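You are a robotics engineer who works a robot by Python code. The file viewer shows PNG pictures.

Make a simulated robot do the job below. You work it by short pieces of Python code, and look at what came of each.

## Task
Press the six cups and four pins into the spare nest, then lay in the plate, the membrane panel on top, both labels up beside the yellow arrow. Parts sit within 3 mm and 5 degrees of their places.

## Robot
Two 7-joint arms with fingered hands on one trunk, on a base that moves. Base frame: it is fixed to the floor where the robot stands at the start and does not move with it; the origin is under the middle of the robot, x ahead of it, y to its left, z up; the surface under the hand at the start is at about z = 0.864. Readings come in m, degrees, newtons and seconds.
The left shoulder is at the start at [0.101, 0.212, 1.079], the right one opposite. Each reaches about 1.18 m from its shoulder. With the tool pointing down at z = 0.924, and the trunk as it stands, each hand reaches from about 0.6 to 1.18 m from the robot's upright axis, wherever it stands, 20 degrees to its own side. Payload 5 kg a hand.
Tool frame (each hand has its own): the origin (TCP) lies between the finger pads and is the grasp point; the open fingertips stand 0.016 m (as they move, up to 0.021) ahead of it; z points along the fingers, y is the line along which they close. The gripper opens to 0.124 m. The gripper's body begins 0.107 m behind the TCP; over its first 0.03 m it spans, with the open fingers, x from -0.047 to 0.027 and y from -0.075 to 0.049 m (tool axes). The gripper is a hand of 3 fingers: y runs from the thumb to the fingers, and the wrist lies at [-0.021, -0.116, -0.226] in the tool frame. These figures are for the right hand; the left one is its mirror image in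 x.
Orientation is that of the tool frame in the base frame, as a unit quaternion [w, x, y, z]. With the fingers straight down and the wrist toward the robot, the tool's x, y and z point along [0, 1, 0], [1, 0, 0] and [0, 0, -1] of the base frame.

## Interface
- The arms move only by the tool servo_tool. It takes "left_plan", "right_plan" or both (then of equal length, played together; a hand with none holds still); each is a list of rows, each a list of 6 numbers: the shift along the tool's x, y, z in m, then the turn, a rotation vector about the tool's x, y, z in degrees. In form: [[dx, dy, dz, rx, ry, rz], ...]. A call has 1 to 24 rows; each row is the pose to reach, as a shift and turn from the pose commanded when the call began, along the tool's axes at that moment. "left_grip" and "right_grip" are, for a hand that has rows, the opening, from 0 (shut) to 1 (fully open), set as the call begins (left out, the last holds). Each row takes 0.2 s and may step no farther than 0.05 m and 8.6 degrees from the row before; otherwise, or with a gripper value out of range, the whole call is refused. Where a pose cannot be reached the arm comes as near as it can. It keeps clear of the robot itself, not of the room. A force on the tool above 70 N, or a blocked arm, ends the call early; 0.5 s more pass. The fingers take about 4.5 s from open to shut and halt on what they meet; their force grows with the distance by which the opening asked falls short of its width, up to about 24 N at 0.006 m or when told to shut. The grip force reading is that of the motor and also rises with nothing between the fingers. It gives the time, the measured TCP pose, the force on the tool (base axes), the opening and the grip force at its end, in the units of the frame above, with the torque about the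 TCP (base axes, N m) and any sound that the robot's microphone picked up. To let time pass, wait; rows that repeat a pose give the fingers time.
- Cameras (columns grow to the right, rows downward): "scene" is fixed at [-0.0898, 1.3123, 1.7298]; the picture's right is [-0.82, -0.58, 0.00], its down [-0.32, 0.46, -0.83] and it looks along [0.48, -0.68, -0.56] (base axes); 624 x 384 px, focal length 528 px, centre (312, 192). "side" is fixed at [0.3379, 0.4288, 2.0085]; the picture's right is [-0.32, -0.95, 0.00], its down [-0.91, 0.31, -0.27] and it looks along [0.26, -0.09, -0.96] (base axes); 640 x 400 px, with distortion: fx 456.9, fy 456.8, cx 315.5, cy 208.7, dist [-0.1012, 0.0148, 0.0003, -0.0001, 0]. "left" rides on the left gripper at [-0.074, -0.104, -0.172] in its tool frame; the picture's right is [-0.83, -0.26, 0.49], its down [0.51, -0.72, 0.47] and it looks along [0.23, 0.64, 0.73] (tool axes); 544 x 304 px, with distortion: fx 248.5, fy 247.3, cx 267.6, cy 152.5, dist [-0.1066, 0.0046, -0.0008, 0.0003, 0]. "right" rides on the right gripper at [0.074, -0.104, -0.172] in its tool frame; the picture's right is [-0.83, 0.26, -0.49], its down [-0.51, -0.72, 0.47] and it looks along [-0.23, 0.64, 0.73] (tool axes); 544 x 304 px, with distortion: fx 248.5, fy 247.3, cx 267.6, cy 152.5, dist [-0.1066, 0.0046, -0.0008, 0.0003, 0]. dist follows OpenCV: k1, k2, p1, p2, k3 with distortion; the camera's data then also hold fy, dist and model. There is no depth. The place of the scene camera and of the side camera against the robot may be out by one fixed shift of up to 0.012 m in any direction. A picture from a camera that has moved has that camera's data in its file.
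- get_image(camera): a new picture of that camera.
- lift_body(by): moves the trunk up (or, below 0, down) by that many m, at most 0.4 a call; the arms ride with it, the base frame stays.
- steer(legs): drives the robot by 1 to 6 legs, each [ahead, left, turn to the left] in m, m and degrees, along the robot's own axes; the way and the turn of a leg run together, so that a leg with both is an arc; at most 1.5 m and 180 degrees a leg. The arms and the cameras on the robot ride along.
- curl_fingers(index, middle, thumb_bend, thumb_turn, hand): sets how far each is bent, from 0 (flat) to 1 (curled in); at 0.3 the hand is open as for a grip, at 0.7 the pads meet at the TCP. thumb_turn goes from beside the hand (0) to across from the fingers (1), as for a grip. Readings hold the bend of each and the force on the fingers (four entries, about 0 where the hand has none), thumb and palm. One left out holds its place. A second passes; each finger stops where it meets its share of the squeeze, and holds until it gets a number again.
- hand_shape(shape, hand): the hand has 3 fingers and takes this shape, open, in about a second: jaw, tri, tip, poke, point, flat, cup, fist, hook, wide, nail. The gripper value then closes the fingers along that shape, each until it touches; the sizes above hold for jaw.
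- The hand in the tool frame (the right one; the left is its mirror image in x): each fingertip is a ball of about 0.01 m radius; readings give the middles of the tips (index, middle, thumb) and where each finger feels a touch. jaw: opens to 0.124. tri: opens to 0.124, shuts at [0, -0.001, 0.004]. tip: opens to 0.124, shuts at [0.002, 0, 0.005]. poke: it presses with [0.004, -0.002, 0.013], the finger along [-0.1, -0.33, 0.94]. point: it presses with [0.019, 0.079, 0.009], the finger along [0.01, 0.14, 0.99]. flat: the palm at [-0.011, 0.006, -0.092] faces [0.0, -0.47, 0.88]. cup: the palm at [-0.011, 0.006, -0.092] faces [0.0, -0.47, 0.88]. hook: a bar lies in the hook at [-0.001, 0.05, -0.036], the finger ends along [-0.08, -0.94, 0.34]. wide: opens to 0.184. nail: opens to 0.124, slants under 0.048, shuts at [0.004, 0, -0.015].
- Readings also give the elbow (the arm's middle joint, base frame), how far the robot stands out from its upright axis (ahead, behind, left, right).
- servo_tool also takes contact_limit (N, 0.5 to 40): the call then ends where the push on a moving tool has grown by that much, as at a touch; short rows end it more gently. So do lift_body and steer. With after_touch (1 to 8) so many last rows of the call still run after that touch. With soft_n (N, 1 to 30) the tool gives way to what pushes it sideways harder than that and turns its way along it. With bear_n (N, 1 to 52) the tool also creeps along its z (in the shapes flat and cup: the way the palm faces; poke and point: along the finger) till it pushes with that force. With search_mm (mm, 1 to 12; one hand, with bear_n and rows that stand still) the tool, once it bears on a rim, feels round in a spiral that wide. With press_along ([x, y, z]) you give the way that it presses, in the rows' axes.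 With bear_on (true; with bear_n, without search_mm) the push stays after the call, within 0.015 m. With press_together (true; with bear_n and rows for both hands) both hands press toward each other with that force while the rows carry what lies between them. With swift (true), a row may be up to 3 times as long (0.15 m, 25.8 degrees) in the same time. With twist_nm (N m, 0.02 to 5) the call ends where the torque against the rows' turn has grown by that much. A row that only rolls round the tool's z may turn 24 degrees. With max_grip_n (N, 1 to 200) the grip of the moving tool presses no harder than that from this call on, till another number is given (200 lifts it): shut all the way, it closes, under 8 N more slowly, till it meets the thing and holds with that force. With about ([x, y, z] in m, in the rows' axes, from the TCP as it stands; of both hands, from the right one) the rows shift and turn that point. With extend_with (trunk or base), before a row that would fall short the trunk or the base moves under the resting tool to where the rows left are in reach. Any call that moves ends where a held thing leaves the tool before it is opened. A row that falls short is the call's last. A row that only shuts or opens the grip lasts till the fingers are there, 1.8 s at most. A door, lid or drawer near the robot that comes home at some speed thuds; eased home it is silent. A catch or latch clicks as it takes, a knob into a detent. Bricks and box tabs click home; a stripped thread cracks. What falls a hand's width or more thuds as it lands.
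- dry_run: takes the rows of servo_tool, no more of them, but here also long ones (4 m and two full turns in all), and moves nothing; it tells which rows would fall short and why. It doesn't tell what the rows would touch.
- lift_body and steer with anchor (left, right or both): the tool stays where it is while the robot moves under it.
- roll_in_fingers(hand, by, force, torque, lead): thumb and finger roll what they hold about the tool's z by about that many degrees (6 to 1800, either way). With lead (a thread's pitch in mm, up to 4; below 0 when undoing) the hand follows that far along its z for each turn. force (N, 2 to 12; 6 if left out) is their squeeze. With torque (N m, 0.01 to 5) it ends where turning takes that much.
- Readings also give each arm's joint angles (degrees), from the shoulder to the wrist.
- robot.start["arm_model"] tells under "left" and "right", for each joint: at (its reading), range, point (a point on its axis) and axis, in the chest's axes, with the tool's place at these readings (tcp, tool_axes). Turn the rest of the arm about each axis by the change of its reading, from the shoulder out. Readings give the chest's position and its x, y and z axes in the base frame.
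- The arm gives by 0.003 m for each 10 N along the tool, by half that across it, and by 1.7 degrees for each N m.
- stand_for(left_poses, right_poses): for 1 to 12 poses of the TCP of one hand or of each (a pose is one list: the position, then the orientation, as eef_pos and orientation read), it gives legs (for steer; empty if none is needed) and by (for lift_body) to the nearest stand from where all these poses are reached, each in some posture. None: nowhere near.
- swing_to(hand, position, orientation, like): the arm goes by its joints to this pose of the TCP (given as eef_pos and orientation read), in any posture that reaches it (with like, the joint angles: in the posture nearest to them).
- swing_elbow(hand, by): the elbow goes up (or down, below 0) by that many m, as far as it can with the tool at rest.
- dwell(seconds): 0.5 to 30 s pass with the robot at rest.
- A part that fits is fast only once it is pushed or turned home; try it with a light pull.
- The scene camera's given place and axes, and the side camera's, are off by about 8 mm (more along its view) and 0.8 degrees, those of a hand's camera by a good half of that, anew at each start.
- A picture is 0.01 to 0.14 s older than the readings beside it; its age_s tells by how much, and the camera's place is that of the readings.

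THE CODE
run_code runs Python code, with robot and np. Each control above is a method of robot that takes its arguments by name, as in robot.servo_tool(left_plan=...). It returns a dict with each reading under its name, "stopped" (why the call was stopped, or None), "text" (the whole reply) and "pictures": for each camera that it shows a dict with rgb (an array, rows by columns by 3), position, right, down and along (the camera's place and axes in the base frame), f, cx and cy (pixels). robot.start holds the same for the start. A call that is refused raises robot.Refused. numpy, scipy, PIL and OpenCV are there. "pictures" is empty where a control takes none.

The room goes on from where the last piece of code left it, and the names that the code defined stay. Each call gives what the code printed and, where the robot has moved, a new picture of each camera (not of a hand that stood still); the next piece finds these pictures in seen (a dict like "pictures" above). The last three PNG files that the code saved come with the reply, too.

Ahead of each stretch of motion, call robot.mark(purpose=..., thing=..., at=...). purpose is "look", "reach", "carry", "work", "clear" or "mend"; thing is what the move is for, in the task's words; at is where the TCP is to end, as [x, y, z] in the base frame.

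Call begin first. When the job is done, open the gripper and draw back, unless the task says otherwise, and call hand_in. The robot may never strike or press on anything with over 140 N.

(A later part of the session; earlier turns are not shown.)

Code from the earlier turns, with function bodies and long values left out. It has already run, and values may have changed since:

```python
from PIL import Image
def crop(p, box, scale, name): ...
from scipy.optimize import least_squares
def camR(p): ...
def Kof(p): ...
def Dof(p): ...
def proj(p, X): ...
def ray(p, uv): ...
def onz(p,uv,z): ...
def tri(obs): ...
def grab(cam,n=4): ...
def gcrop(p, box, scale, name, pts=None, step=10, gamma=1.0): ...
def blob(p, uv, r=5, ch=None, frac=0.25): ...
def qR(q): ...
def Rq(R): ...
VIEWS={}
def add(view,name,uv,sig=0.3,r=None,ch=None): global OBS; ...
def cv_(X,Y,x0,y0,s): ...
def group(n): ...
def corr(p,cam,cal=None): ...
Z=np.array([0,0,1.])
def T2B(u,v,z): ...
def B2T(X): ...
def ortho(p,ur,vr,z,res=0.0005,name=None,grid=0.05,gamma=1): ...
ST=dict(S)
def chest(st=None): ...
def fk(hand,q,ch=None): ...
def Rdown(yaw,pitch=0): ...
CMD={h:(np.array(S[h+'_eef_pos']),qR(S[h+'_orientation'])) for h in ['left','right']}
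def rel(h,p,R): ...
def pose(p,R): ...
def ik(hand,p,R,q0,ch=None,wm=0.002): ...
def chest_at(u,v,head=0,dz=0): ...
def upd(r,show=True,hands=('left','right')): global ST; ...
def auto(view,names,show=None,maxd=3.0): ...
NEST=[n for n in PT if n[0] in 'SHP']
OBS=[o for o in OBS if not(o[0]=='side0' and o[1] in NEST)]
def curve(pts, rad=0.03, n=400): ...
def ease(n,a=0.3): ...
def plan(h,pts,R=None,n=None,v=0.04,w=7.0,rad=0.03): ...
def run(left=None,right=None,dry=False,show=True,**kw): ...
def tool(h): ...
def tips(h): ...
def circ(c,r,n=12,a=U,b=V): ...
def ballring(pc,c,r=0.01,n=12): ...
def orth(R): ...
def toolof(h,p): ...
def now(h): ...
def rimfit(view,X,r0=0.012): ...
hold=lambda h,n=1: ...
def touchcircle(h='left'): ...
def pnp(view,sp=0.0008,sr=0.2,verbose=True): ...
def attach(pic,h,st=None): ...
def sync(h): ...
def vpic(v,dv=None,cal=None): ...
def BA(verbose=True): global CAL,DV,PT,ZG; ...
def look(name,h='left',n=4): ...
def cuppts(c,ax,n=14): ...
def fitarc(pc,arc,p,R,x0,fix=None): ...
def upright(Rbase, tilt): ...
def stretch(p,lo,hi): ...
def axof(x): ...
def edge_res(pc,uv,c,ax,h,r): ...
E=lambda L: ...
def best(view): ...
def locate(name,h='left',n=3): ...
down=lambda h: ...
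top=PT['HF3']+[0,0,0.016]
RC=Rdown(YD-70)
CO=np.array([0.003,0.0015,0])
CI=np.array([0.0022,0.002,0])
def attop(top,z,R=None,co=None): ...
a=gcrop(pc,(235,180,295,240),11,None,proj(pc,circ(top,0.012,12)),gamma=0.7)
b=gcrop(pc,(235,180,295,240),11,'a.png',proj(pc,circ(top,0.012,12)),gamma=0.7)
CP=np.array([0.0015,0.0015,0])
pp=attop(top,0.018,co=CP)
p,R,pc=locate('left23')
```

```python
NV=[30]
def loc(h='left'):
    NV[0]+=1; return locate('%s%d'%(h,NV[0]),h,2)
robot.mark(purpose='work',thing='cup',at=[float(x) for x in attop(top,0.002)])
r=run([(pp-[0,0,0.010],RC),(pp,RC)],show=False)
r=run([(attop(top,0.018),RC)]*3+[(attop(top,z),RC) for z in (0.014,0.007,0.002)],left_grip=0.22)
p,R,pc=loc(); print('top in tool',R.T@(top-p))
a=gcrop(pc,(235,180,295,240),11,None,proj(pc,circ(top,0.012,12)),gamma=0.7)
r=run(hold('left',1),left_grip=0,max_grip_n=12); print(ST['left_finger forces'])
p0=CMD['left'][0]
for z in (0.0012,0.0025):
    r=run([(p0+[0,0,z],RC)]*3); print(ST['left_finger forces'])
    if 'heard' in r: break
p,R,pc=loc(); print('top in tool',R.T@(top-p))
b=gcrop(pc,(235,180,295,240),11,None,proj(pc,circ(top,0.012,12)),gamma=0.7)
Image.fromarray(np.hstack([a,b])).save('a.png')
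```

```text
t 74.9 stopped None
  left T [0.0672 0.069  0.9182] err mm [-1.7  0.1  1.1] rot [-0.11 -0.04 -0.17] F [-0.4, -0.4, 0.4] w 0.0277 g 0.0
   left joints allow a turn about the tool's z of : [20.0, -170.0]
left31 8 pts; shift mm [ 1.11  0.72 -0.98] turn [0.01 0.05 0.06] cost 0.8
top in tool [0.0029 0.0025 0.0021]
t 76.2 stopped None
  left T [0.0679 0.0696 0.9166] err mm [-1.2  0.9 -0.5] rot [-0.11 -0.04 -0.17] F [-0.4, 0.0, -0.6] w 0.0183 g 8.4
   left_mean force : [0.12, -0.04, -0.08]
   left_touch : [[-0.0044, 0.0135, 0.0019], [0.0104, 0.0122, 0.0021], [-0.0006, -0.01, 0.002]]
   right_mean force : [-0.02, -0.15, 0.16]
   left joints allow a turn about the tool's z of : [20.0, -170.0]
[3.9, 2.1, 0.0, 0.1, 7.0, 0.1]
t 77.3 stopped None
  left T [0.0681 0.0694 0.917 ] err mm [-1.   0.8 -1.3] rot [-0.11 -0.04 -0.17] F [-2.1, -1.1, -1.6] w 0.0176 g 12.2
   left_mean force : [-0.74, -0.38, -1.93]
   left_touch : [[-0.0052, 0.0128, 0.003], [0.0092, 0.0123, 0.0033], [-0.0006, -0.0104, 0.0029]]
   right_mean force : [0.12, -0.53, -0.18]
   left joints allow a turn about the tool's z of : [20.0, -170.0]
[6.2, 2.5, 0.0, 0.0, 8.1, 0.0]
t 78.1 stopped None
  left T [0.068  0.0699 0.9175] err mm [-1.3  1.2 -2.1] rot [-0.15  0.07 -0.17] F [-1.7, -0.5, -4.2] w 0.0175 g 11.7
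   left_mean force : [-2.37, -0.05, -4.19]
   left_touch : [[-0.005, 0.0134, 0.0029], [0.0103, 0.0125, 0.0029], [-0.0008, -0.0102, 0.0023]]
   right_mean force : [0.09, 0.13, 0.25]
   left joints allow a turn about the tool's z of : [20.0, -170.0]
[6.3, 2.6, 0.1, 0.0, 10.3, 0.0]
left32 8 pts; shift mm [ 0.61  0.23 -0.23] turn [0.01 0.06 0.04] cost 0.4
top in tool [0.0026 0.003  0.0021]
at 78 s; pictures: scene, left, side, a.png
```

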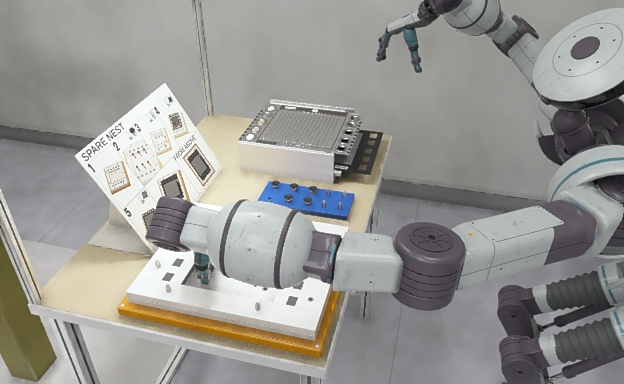

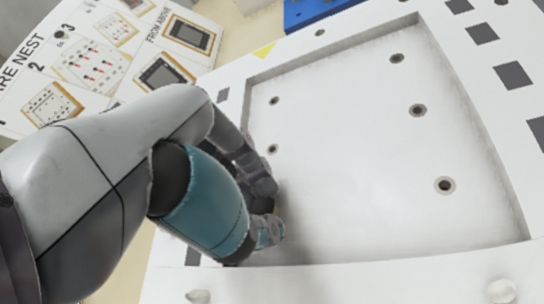

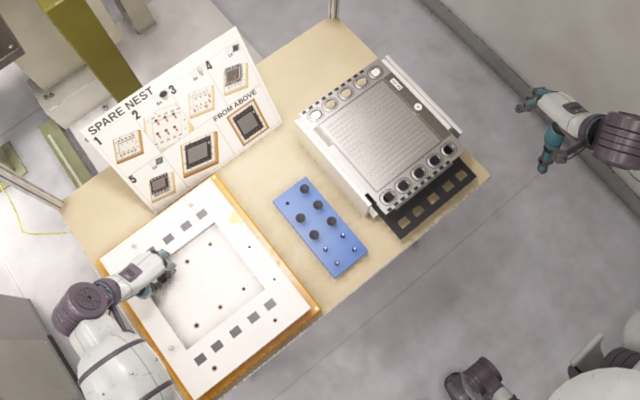

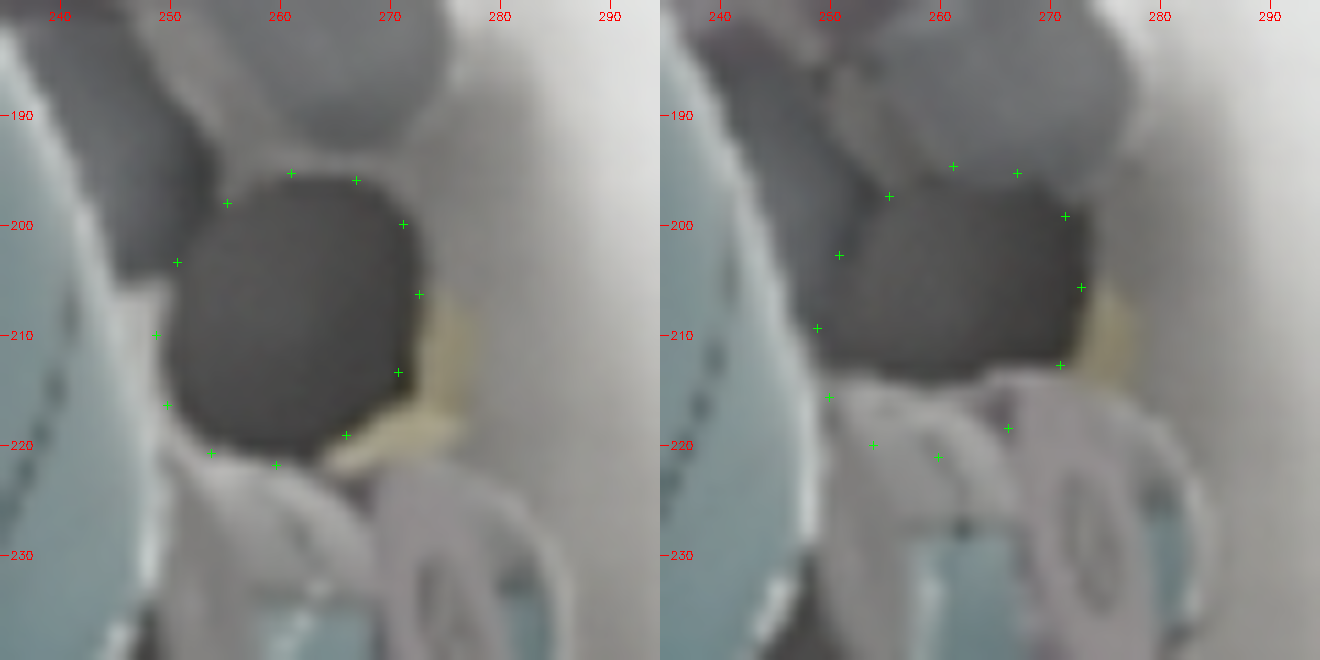

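```python
for z in (0.0034,0.0045):
    r=run([(p0+[0,0,z],RC)]*3); print(ST['left_finger forces'])
    if 'heard' in r: break
p,R,pc=loc(); print('top in tool',R.T@(top-p))
b=gcrop(pc,(235,180,295,240),11,'a.png',proj(pc,circ(top,0.012,12)),gamma=0.7)
```

```text
t 78.8 stopped None
  left T [0.0677 0.07   0.9176] err mm [-1.6  1.2 -2.9] rot [-0.15  0.07 -0.17] F [-0.2, 0.9, -4.9] w 0.0172 g 12.3
   left_mean force : [-0.62, 0.65, -5.23]
   left_touch : [[-0.0032, 0.0131, 0.0032], [0.011, 0.0119, 0.0035], [0.0001, -0.0097, 0.0024]]
   right_mean force : [0.16, 0.35, 0.13]
   left joints allow a turn about the tool's z of : [20.0, -170.0]
[5.8, 3.3, 0.1, 0.0, 9.4, 0.1]
t 79.7 stopped None
  left T [0.0688 0.0677 0.9214] err mm [ 0.3 -0.6 -0.2] rot [-0.11 -0.04 -0.17] F [-0.3, -0.3, 0.2] w 0.0169 g 10.5
   left_mean force : [-0.62, 0.41, -0.79]
   left_touch : [[-0.0048, 0.0131, 0.0014], [0.0094, 0.0121, 0.0025], [0.0006, -0.0102, 0.0022]]
   right_mean force : [-0.03, -0.06, -0.02]
   left joints allow a turn about the tool's z of : [20.0, -170.0]
   heard : pop
[5.5, 3.7, 0.0, 0.1, 7.9, 0.0]
left33 8 pts; shift mm [-0.5   1.49  0.44] turn [-0.    0.08  0.08] cost 0.8
top in tool [0.0026 0.0023 0.0067]
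at 80 s; pictures: scene, left, side, a.png
```

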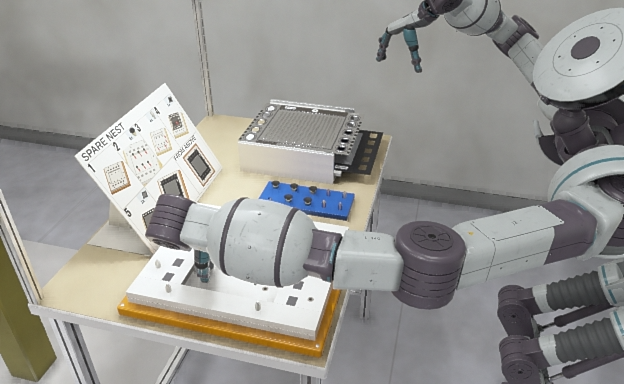

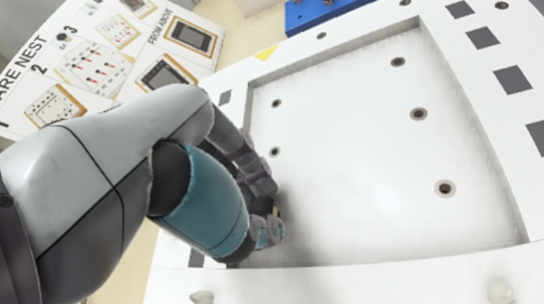

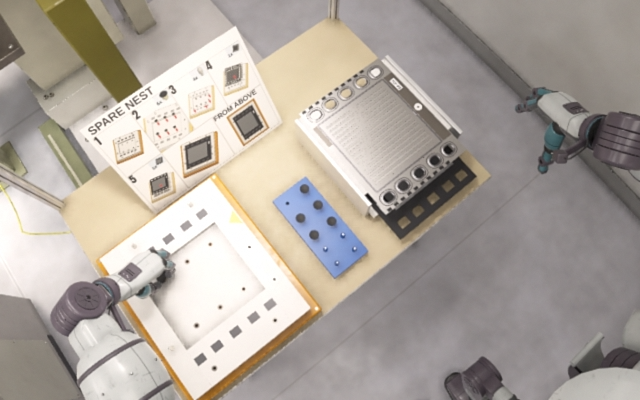

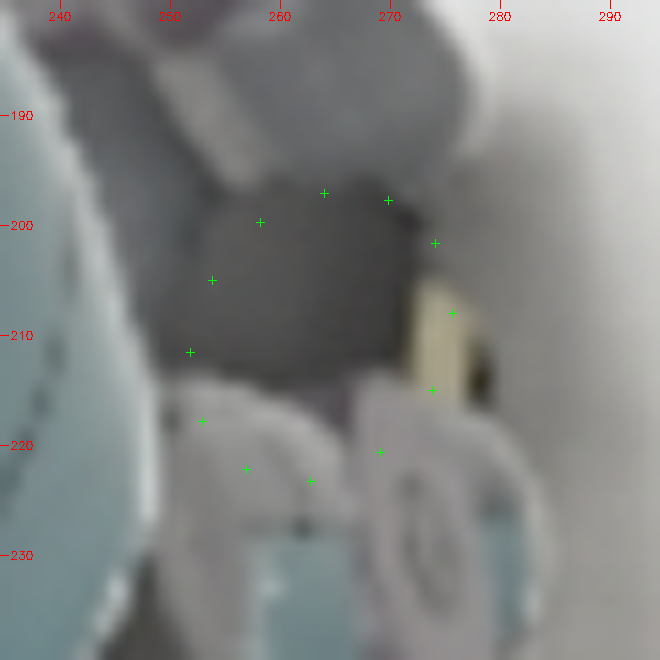

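```python
IMS=[]
def shot(pc,top,rad=0.012):
    IMS.append(gcrop(pc,(238,180,294,236),8,None,proj(pc,circ(top,rad,12)),gamma=0.7))
    Image.fromarray(np.hstack(IMS[-4:])).save('a.png')
def L3(v): return [float(x) for x in v]
def cup_insert(top):
    p,R,pc=loc(); print('hover: top in tool',R.T@(top-p)); CMD['left']=(p,RC); z0=(R.T@(top-p))[2]
    zs=[z for z in (0.015,0.010,0.006,0.0035,0.002,0.001,0.0) if z<z0-0.002]
    r=run([(attop(top,z,co=CI),RC) for z in zs],contact_limit=3)
    p,R,pc=loc(); t=R.T@(top-p); print('in: top in tool',t); CMD['left']=(p,RC); shot(pc,top)
    return t[2]<0.002 and np.linalg.norm(t[:2]-CI[:2])<0.0016
def cup_release(top):
    r=run(hold('left',2)+[(attop(top,z),RC) for z in (0.001,0.002)],left_grip=0.235)
    p,R,pc=loc(); print('released: top in tool',R.T@(top-p)); CMD['left']=(p,RC); shot(pc,top)
    f=rimfit('left%d'%NV[0],top,0.012)
    if f is None: return False
    uv=proj(corr(VIEWS['left%d'%NV[0]][1],'left'),f[0]); e=onz(pc,uv,top[2])[0]-top; print('rim off by mm',e*1000,f[1:])
    return np.linalg.norm(e)<0.002
def cup_press(top):
    pp=attop(top,0.018,co=np.array([0.0025,0.001,0]))
    robot.mark(purpose='work',thing='cup',at=L3(pp-[0,0,0.004]))
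    run(plan('left',[pp],RC,n=2),show=False)
    r=run(hold('left',4)+[(pp-[0,0,z],RC) for z in (0.003,0.007,0.011,0.014)],left_grip=0.03)
    print(ST['left_finger forces']); return 'snap' in str(r.get('heard'))
def cup_pull(top):
    run([(attop(top,0.011),RC),(attop(top,0.018),RC)],show=False)
    r=run([(attop(top,0.018),RC)]*3+[(attop(top,z),RC) for z in (0.014,0.007,0.002)],left_grip=0.22,show=False)
    p,R,pc=loc(); t=R.T@(top-p); print('pull: top in tool',t); shot(pc,top); CMD['left']=(p,RC)
    r=run([(attop(top,0.002),RC)]*6,left_grip=0,max_grip_n=10)
    p0=CMD['left'][0]
    r2=run([(p0+[0,0,0.0014],RC)]*3)
    return 'pop' not in str(r.get('heard'))+str(r2.get('heard')) and r2['left_mean force'][2]<-1.0
CMD['left']=(p,RC)
robot.mark(purpose='work',thing='cup',at=L3(attop(top,0.001)))
r=run(plan('left',[p+[0,0,0.012]],RC,n=4))
ok=cup_insert(top) and cup_release(top) and cup_press(top) and cup_pull(top)
print(ok)
```

```text
t 81.0 stopped None
  left T [0.0664 0.0689 0.9337] err mm [-2.2 -1.2 -0.1] rot [-0.11 -0.04 -0.17] F [-1.3, -0.2, 0.3] w 0.0169 g 11.7
   left_touch : [[-0.0035, 0.012, 0.0019], [0.0102, 0.0118, 0.0019], [0.0003, -0.0077, 0.0019]]
   left joints allow a turn about the tool's z of : [20.0, -170.0]
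left34 10 pts; shift mm [ 1.34  0.54 -0.33] turn [0.01 0.05 0.06] cost 0.9
hover: top in tool [0.0037 0.0024 0.0183]
t 82.4 stopped stopped in row 5 (left hand): the force on the tool changed by as much as was asked; the commanded pose now lies on the row's line, as far along as the tool got
  left T [0.0693 0.0687 0.9228] err mm [ 0.1 -0.4  7.7] rot [-0.11 -0.04 -0.17] F [0.2, 0.0, 0.8] w 0.0173 g 12.0
   left_touch : [[-0.0043, 0.0119, 0.0001], [0.0103, 0.0122, 0.0015], [0.0004, -0.0069, 0.0002]]
   left joints allow a turn about the tool's z of : [20.0, -170.0]
   stopped in row 5 (left hand) : the force on the tool changed by as much as was asked; the commanded pose now lies on the row's line, as far along as the tool got
left35 8 pts; shift mm [ 0.06  0.63 -0.11] turn [-0.    0.07  0.06] cost 0.4
in: top in tool [0.0019 0.0021 0.0076]
False
at 82 s; pictures: scene, side, a.png
```

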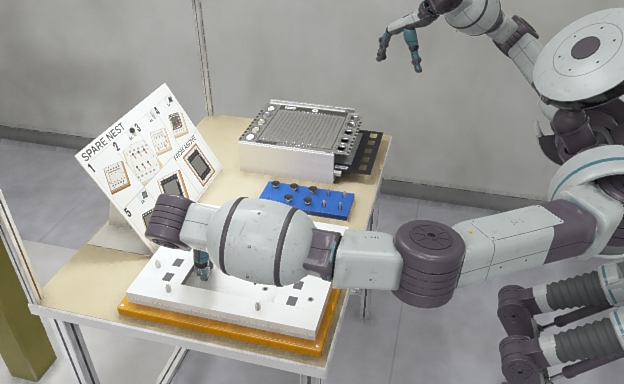

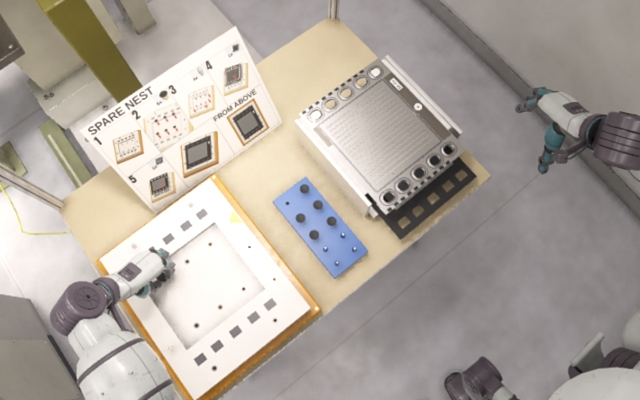

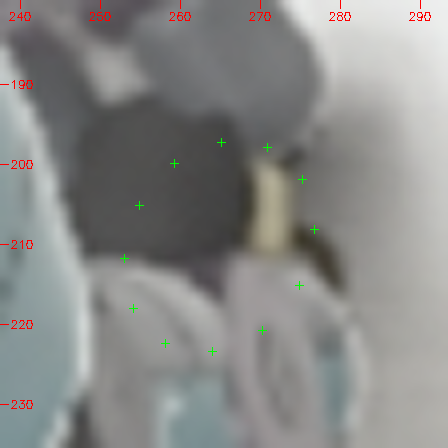

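```python
print(touchcircle(),ST['left_fingertips'],ST['left_finger forces'],ST['left_wrist_torque'])
g=look('left35',n=8); pc['rgb']=g['rgb']; pc['rgbf']=g['rgbf']
a=gcrop(VIEWS['left34'][1],(235,182,285,222),14,None,step=5,gamma=0.6)
b=gcrop(pc,(235,182,285,222),14,None,proj(pc,circ(PT['HF3'],0.004,8)),step=5,gamma=0.6)
c=gcrop(stretch(VIEWS['left34'][1],15,85),(235,182,285,222),14,None,step=5)
d=gcrop(stretch(pc,15,85),(235,182,285,222),14,None,step=5)
Image.fromarray(np.vstack([np.hstack([a,b]),np.hstack([c,d])])).save('a.png')
```

```text
(array([0.0032, 0.0038, 0.0006]), np.float64(0.01103333850690715)) [[-0.0088, 0.0162, 0.0047], [0.0162, 0.0162, 0.004], [0.0007, -0.0157, 0.0027]] [5.5, 4.1, 0.0, 0.0, 8.0, 0.1] [-0.02, -0.03, 0.0]
at 82 s; pictures: a.png
```

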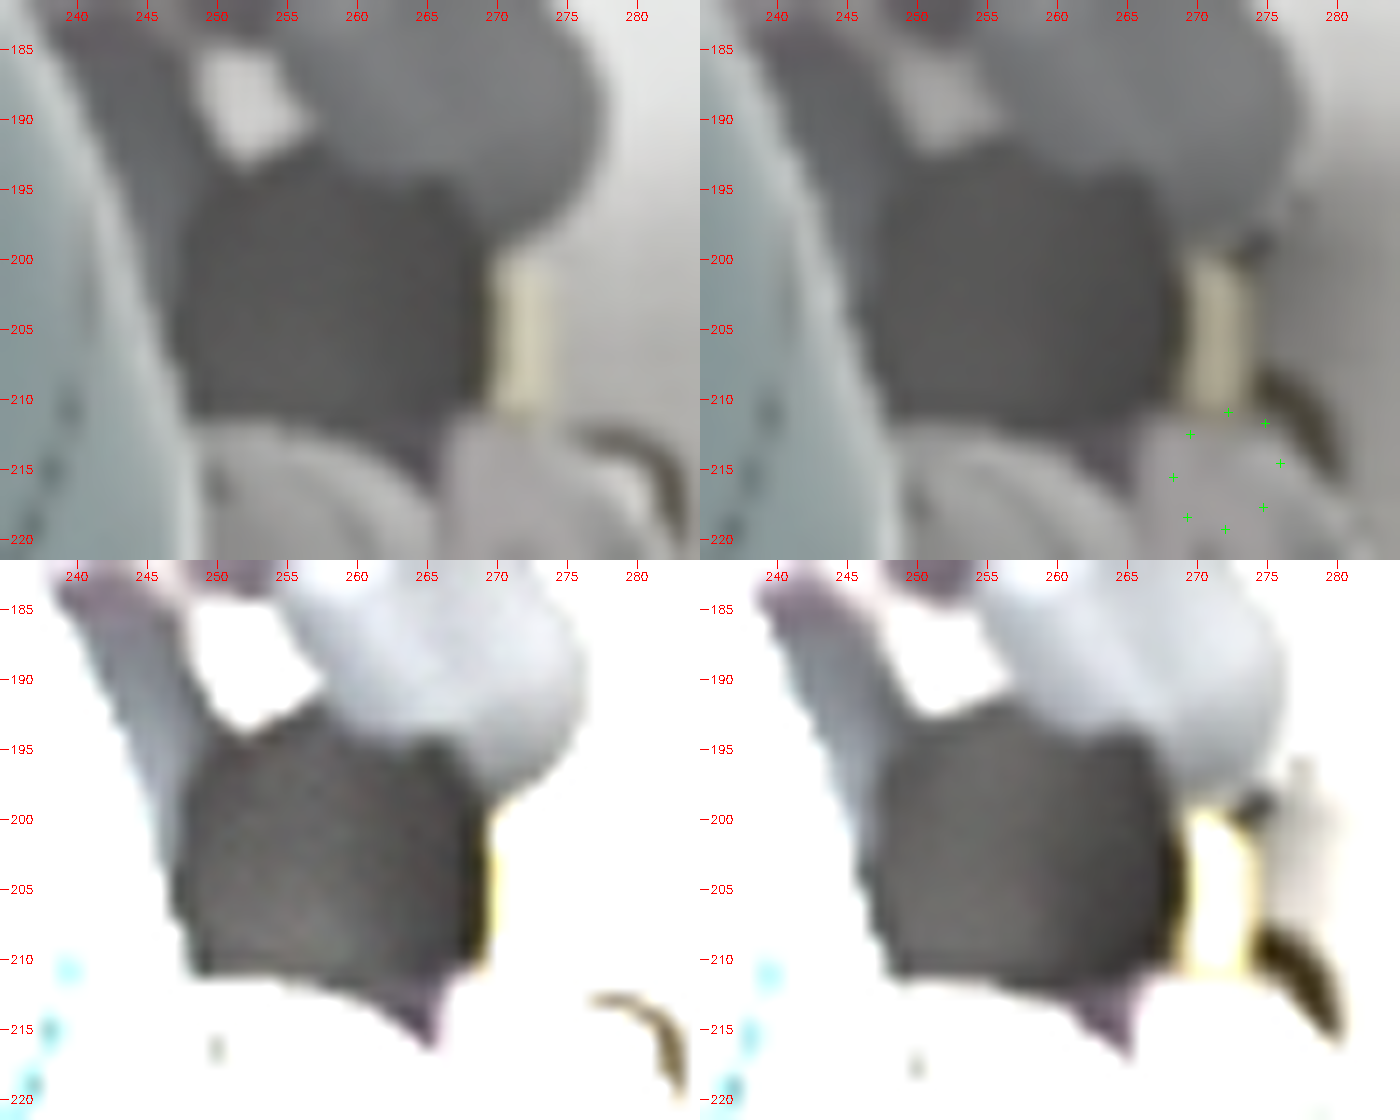

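```python
E2=lambda L:np.array([cv_(x-700,y-560,235,182,14) for x,y in L])
rim=E2([(872,810),(880,770),(900,735),(935,712),(1000,692),(1130,730),(1152,780),(1155,850),(1145,930)])
hexb=np.array([(273,201),(274,205),(273.6,209)])
tt=np.array(ST['left_touch']); tc,_=touchcircle()
def f(x):
    ax=R@axof(x); c=p+R@x[:3]; tip=c+ax*0.024
    return np.r_[edge_res(pc,rim,c,ax,0,0.012)/0.0004,edge_res(pc,hexb,c,ax,0.016,0.0082)/0.0006,(tip[2]-0.0008-PT['HF3'][2])/0.001]
s_=least_squares(f,[0.003,0.003,-0.002,-0.2,0],x_scale=[.001]*3+[.05]*2); x=s_.x
print(x[:3],np.degrees(x[3:]),s_.fun,np.sqrt(np.diag(np.linalg.inv(s_.jac.T@s_.jac))),'tip',x[:3]+0.024*axof(x),'hole',R.T@(PT['HF3']-p))
a=gcrop(pc,(235,182,285,222),14,None,proj(pc,cuppts(p+R@x[:3],R@axof(x))),step=5,gamma=0.6)
s=grab('scene',8); ps=corr(s,'scene'); uv=proj(ps,PT['HF3'])[0]; x0,y0=int(uv[0])-20,int(uv[1])-26
b=gcrop(s,(x0,y0,x0+40,y0+40),14,None,proj(ps,[PT['HF3']]),gamma=0.8,step=5)
Image.fromarray(np.hstack([a,b])).save('a.png')
```

```text
[ 0.0041  0.0064 -0.0017] [-5.9918 -7.9756] [-1.4407  0.7393  1.533   0.0055 -1.7178  0.8329  0.4306 -0.8459 -0.0605  0.1608 -0.0762  0.0756 -0.0117] [0.0004 0.0007 0.001  0.0371 0.0267] tip [0.0008 0.0089 0.0219] hole [0.0026 0.0023 0.0227]
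at 82 s; pictures: a.png
```

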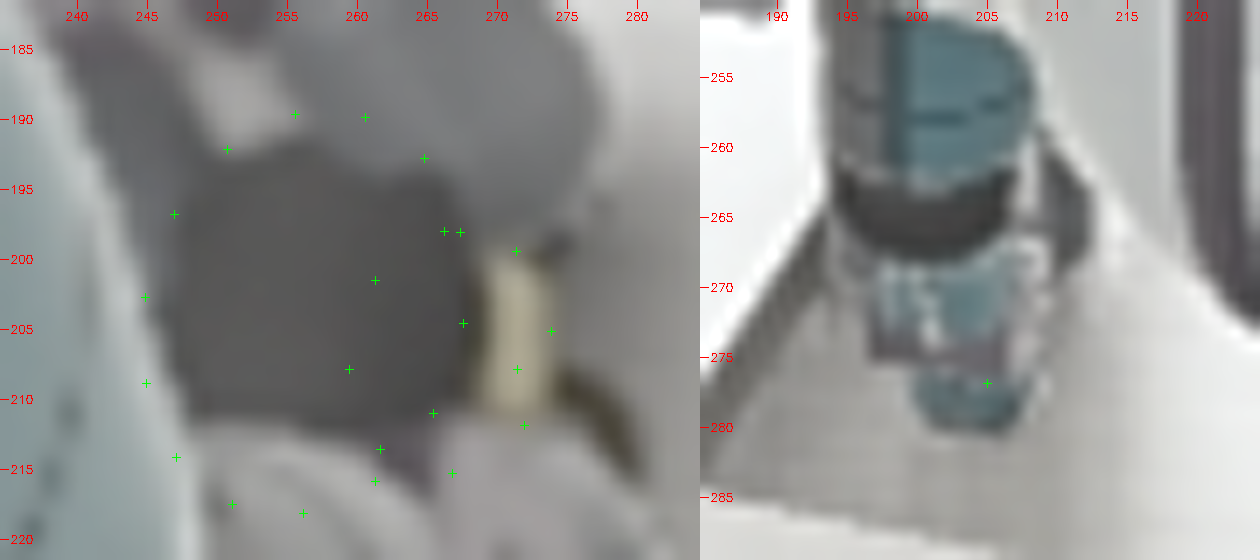

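```python
robot.mark(purpose='mend',thing='cup',at=L3(attop(top,0.001)))
r=run([(p+[0,0,0.002],RC)]*6,left_grip=0,max_grip_n=20)
print(touchcircle(),ST['left_fingertips'],ST['left_finger forces'])
p,R,pc=loc(); print('top in tool',R.T@(top-p))
b=gcrop(pc,(235,182,285,222),14,None,proj(pc,circ(PT['HF3'],0.004,8)),step=5,gamma=0.6)
a=gcrop(VIEWS['left21'][1],(235,182,285,222),14,None,step=5,gamma=0.6)
Image.fromarray(np.hstack([a,b])).save('a.png')
```

```text
t 83.6 stopped None
  left T [0.0681 0.0684 0.9231] err mm [-0.4 -1.1 -0.7] rot [-0.11 -0.04 -0.17] F [-0.3, 0.5, -0.2] w 0.0135 g 19.7
   left_mean force : [-0.18, 0.0, -0.04]
   left_touch : [[-0.0053, 0.0119, 0.0008], [0.0105, 0.0117, 0.0024], [0.0002, -0.0072, 0.0005]]
   right_mean force : [0.04, 0.04, 0.1]
   left joints allow a turn about the tool's z of : [20.0, -170.0]
(array([0.0025, 0.0038, 0.0012]), np.float64(0.011241390135720114)) [[-0.0093, 0.0144, 0.0045], [0.015, 0.016, 0.0032], [-0.0006, -0.0149, 0.003]] [9.7, 7.7, 0.1, 0.0, 15.6, 0.1]
left36 8 pts; shift mm [0.24 0.9  0.58] turn [0.01 0.07 0.07] cost 0.8
top in tool [0.0028 0.0023 0.0086]
at 84 s; pictures: scene, left, side, a.png
```

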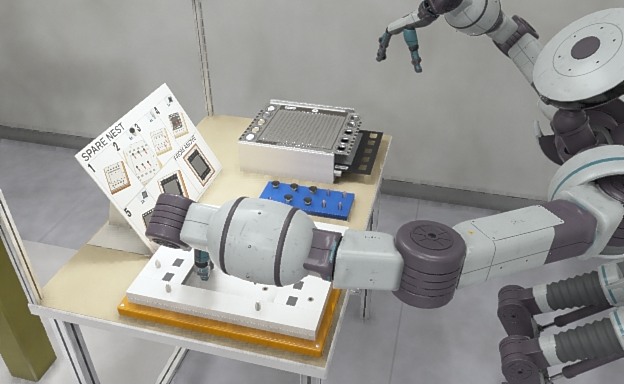

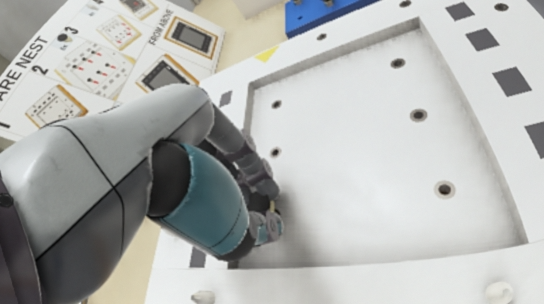

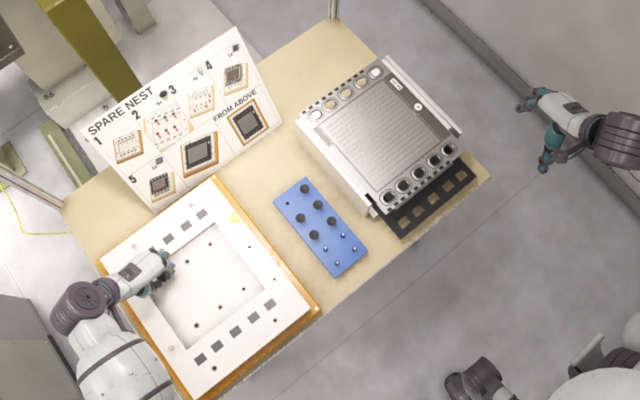

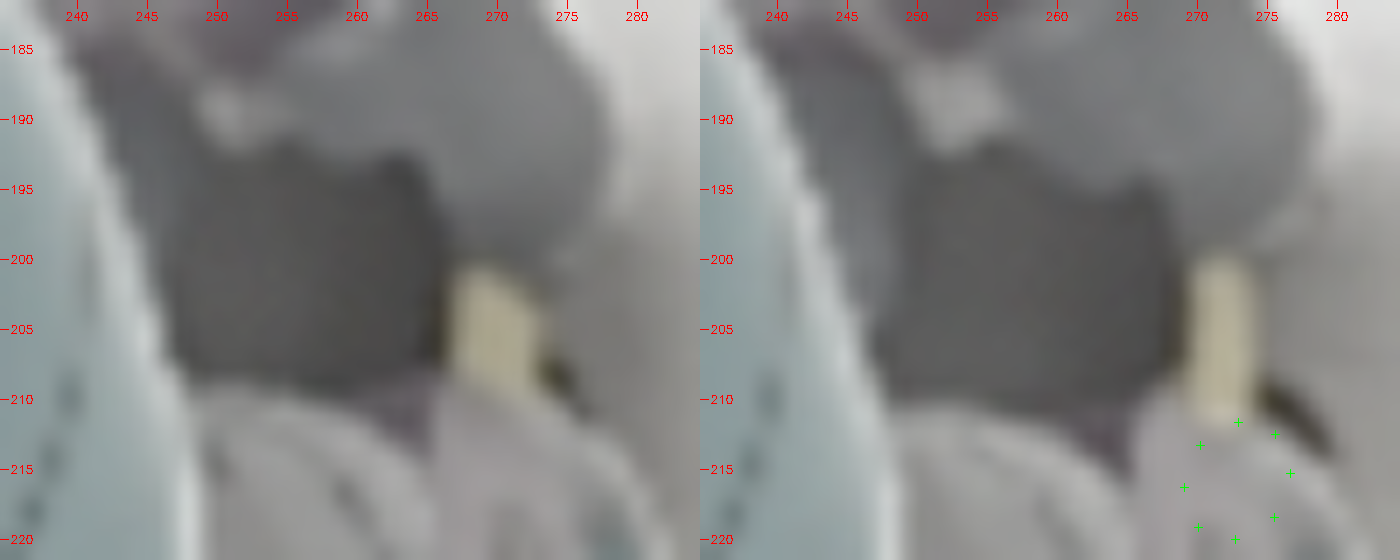

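```python
CMD['left']=(p,RC); co=np.array([0.0015,0.0083,0])
r=run([(attop(top,0.0105,co=(co+CI)/2),RC),(attop(top,0.0105,co=co),RC)]+[(attop(top,z,co=co),RC) for z in (0.009,0.0075,0.006,0.0045,0.003)],contact_limit=3)
p,R,pc=loc(); print('top in tool',R.T@(top-p)); shot(pc,top)
```

```text
t 85.5 stopped stopped in row 7 (left hand): the force on the tool changed by as much as was asked; the commanded pose now lies on the row's line, as far along as the tool got
  left T [0.0682 0.0746 0.9229] err mm [ 0.5 -0.5  4.8] rot [-0.11 -0.04 -0.17] F [-0.6, 0.1, -0.4] w 0.0139 g 20.2
   left_touch : [[-0.005, 0.0118, 0.0015], [0.0098, 0.0122, 0.0031], [0.0004, -0.0068, 0.0009]]
   left joints allow a turn about the tool's z of : [20.0, -180.0]
   stopped in row 7 (left hand) : the force on the tool changed by as much as was asked; the commanded pose now lies on the row's line, as far along as the tool got
left37 9 pts; shift mm [ 0.4  -1.01 -1.12] turn [ 0.03  0.09 -0.27] cost 79.2
top in tool [0.0018 0.0066 0.0067]
at 86 s; pictures: scene, left, side, a.png
```

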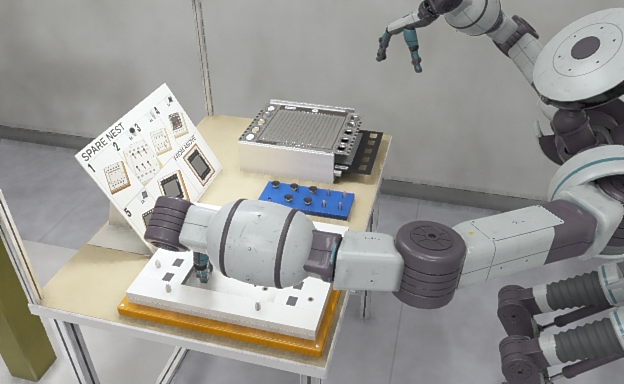

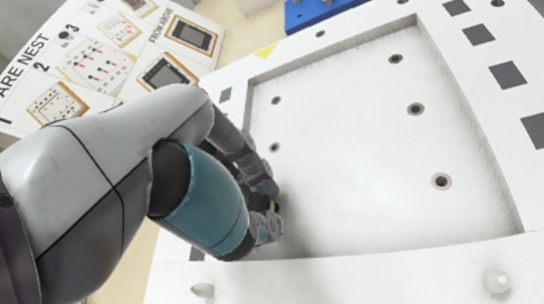

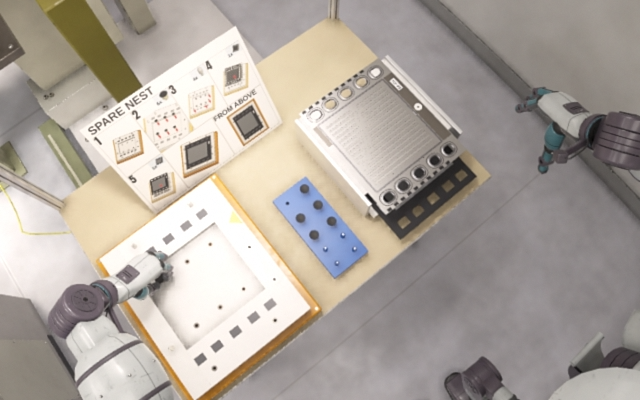

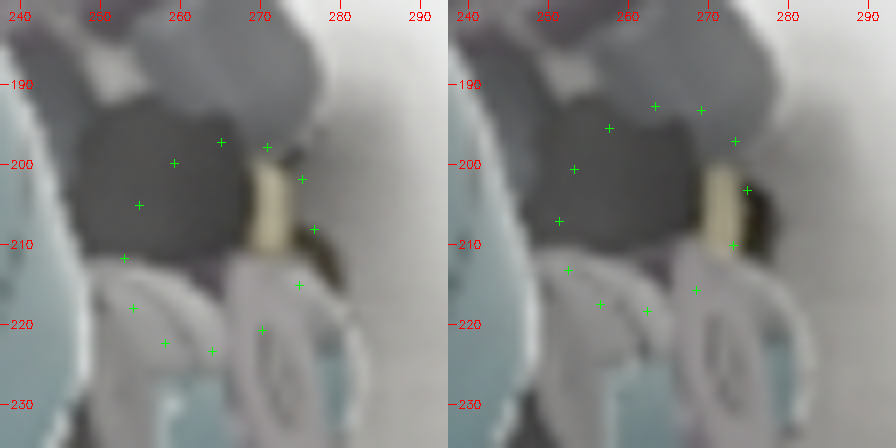

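```python
def locate(name,h='left',n=3):
    global OBS
    look(name,h,n); OBS=[o for o in OBS if o[0]!=name]; auto(name,[k for k in NEST if k not in FILLED],maxd=5)
    for it in range(4):
        q=pnp(name,sp=0.002,sr=0.15,verbose=False); pc=corr(q,h)
        es={o[1]:np.abs(proj(pc,PT[o[1]])[0]-o[2]).max()/o[3] for o in OBS if o[0]==name}
        if not es or max(es.values())<3: break
        # drop the point whose removal helps most
        keep=list(OBS); sc={}
        for k in es:
            OBS=[o for o in keep if not(o[0]==name and o[1]==k)]
            pk=corr(pnp(name,sp=0.002,sr=0.15,verbose=False),h)
            sc[k]=sum(((proj(pk,PT[o[1]])[0]-o[2])**2).sum()/o[3]**2 for o in OBS if o[0]==name)
        k=min(sc,key=sc.get); OBS=[o for o in keep if not(o[0]==name and o[1]==k)]
    p,R=toolof(h,q); print(' ',name,len(es),'pts, reading off by',np.round((tool(h)[0]-p)*1000,1))
    return p,R,pc
FILLED={'HF3'}
p,R,pc=locate('left37'); print('top in tool',R.T@(top-p)); CMD['left']=(p,RC)
r=run(hold('left',2),bear_n=6,search_mm=4)
p,R,pc=loc(); print('top in tool',R.T@(top-p),touchcircle(),ST['left_wrist_torque']); shot(pc,top)
```

```text
left37 8 pts, reading off by [ 0.3 -0.6  0.4]
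top in tool [0.0013 0.0083 0.0074]
t 102.5 stopped None
  left T [0.0665 0.0723 0.9163] err mm [-0.5 -3.4 -6.2] rot [ 0.41 -0.46 -0.17] F [-0.1, -1.9, 6.4] w 0.0111 g 19.9
   left_mean force : [-0.08, 0.18, 3.92]
   left_touch : [[-0.0034, 0.0089, 0.0015], [0.0098, 0.0094, 0.0026], [0.0008, -0.0048, 0.0016]]
   right_mean force : [0.0, 0.04, 0.03]
   left joints allow a turn about the tool's z of : [20.0, -180.0]
   the left tool went since the first touch : [-0.0007, -0.0025, -0.0054]
  left38 8 pts, reading off by [ 0.5 -0.7 -0.4]
top in tool [0.0037 0.0068 0.0017] (array([0.0034, 0.0035, 0.0019]), np.float64(0.008697403457260331)) [-0.01, -0.08, -0.04]
at 103 s; pictures: scene, left, side, a.png
```

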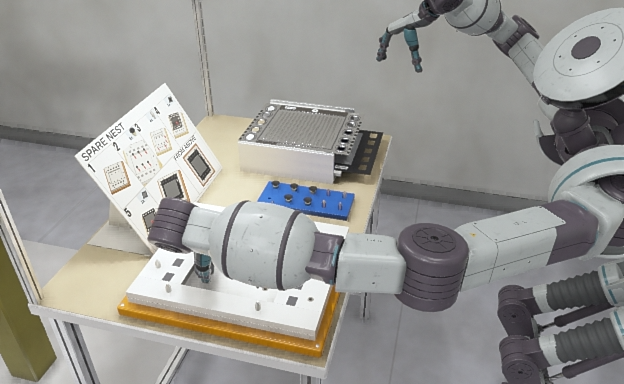

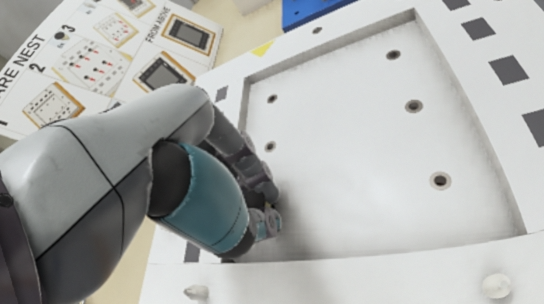

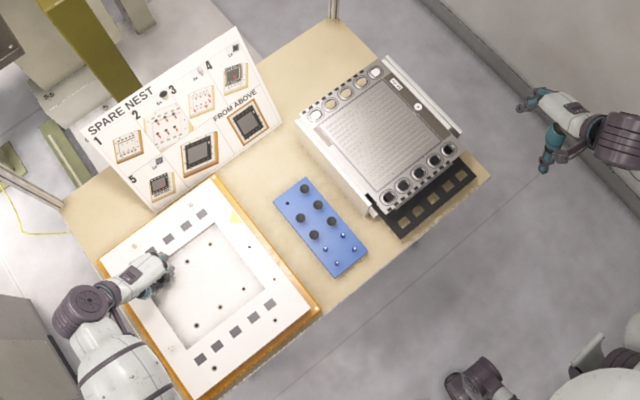

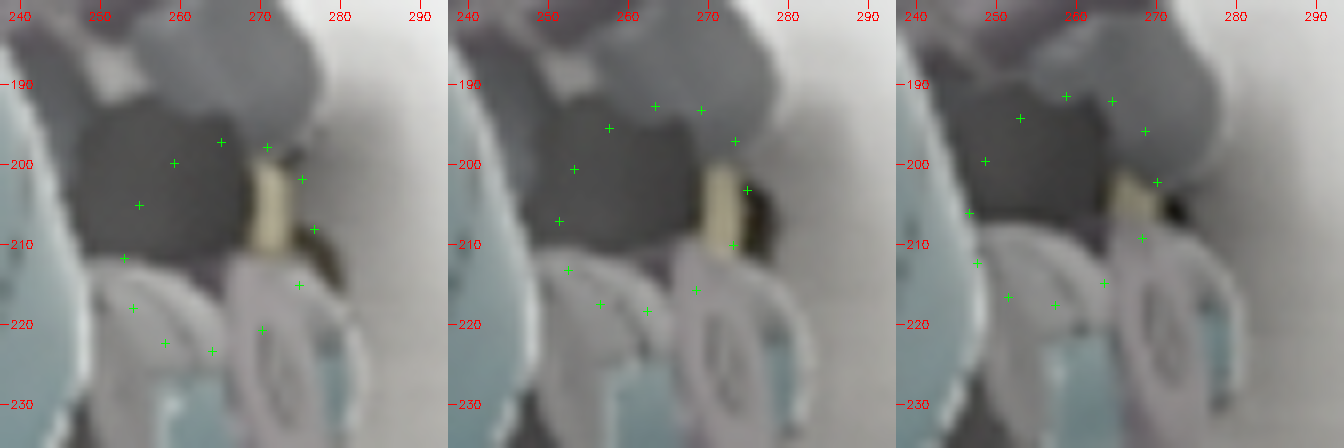

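```python
CMD['left']=(p-[0,0,0.0035],RC); co=np.array([0.0033,0.0036,0])
r=run([(p+[0,0,0.001],RC),(attop(top,0.0035,co=co),RC)])
p,R,pc=loc(); print('top in tool',R.T@(top-p),touchcircle()); shot(pc,top); CMD['left']=(p,RC)
r=run([(attop(top,z,co=co),RC) for z in (0.003,0.002,0.001,0.0)],contact_limit=3)
p,R,pc=loc(); print('top in tool',R.T@(top-p),touchcircle()); shot(pc,top); CMD['left']=(p,RC)
```

```text
t 103.3 stopped None
  left T [0.0686 0.0698 0.918 ] err mm [ 0.9 -0.1 -0.6] rot [ 0.44 -0.2  -0.02] F [-0.1, -1.2, 0.8] w 0.0111 g 20.0
   left_touch : [[-0.0029, 0.0102, 0.0013], [0.0103, 0.0101, 0.0025], [0.0006, -0.0045, 0.0009]]
   left joints allow a turn about the tool's z of : [20.0, -180.0]
  left39 8 pts, reading off by [ 0.7 -0.7  0.3]
top in tool [0.0028 0.004  0.0026] (array([0.0037, 0.004 , 0.0016]), np.float64(0.009025809078187511))
t 104.5 stopped None
  left T [0.0681 0.0712 0.9166] err mm [-0.   1.   1.5] rot [ 0.48 -0.31 -0.02] F [-0.8, -0.8, 1.0] w 0.0111 g 20.2
   left_touch : [[-0.0031, 0.0101, 0.001], [0.0096, 0.0099, 0.0013], [0.0014, -0.004, 0.001]]
   left joints allow a turn about the tool's z of : [20.0, -180.0]
  left40 8 pts, reading off by [0.1 0.3 0. ]
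top in tool [0.0029 0.0042 0.0015] (array([0.0032, 0.0043, 0.0011]), np.float64(0.008514060144986988))
at 105 s; pictures: scene, side, a.png
```

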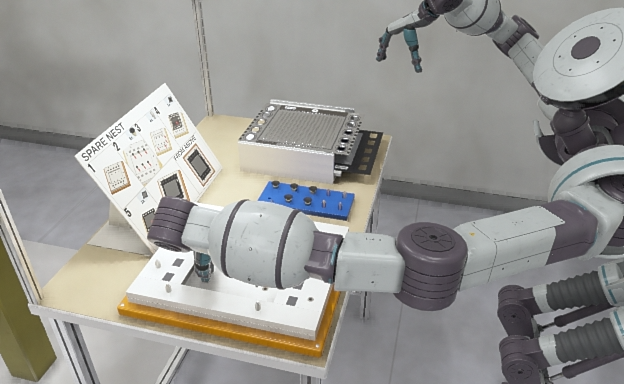

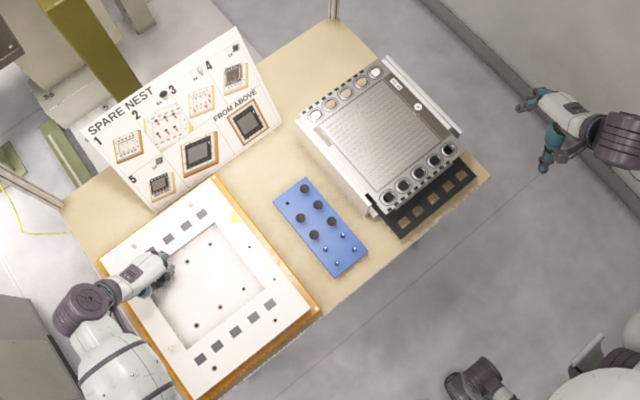

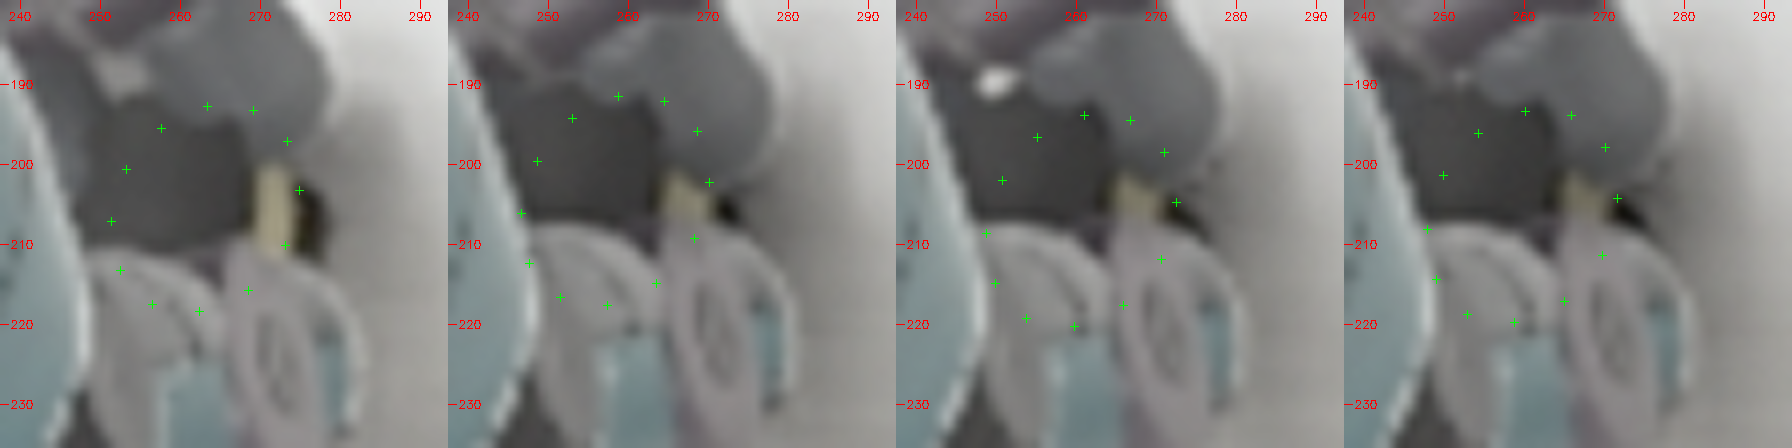

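```python
CMD['left']=(p-[0,0,0.001],RC)
r=run([(p-[0,0,0.0005],RC)]*2,left_grip=0.165)
print(ST['left_fingertips'],ST['left_finger forces'])
p,R,pc=loc(); print('top in tool',R.T@(top-p)); CMD['left']=(p,RC)
gcrop(pc,(235,182,290,232),16,'b.png',proj(pc,cuppts(top+[0,0,0.008],-Z)),step=5,gamma=0.6);
```

```text
t 106.2 stopped None
  left T [0.0677 0.0692 0.9142] err mm [ 0.4 -1.7 -1.9] rot [ 0.44 -0.2  -0.02] F [-0.7, 0.3, 0.3] w 0.0199 g 0.0
   left_touch : [[-0.0019, 0.0127, -0.0016], None, [0.0007, -0.0093, -0.0044]]
   left joints allow a turn about the tool's z of : [20.0, -180.0]
[[-0.0086, 0.0176, 0.0042], [0.0169, 0.0173, 0.0042], [0.0006, -0.0173, 0.0023]] [0.4, 0.1, 0.0, 0.0, 0.5, 0.0]
  left41 8 pts, reading off by [-0.3 -0.8 -1.2]
top in tool [0.003  0.0031 0.0003]
at 106 s; pictures: scene, left, side, b.png
```

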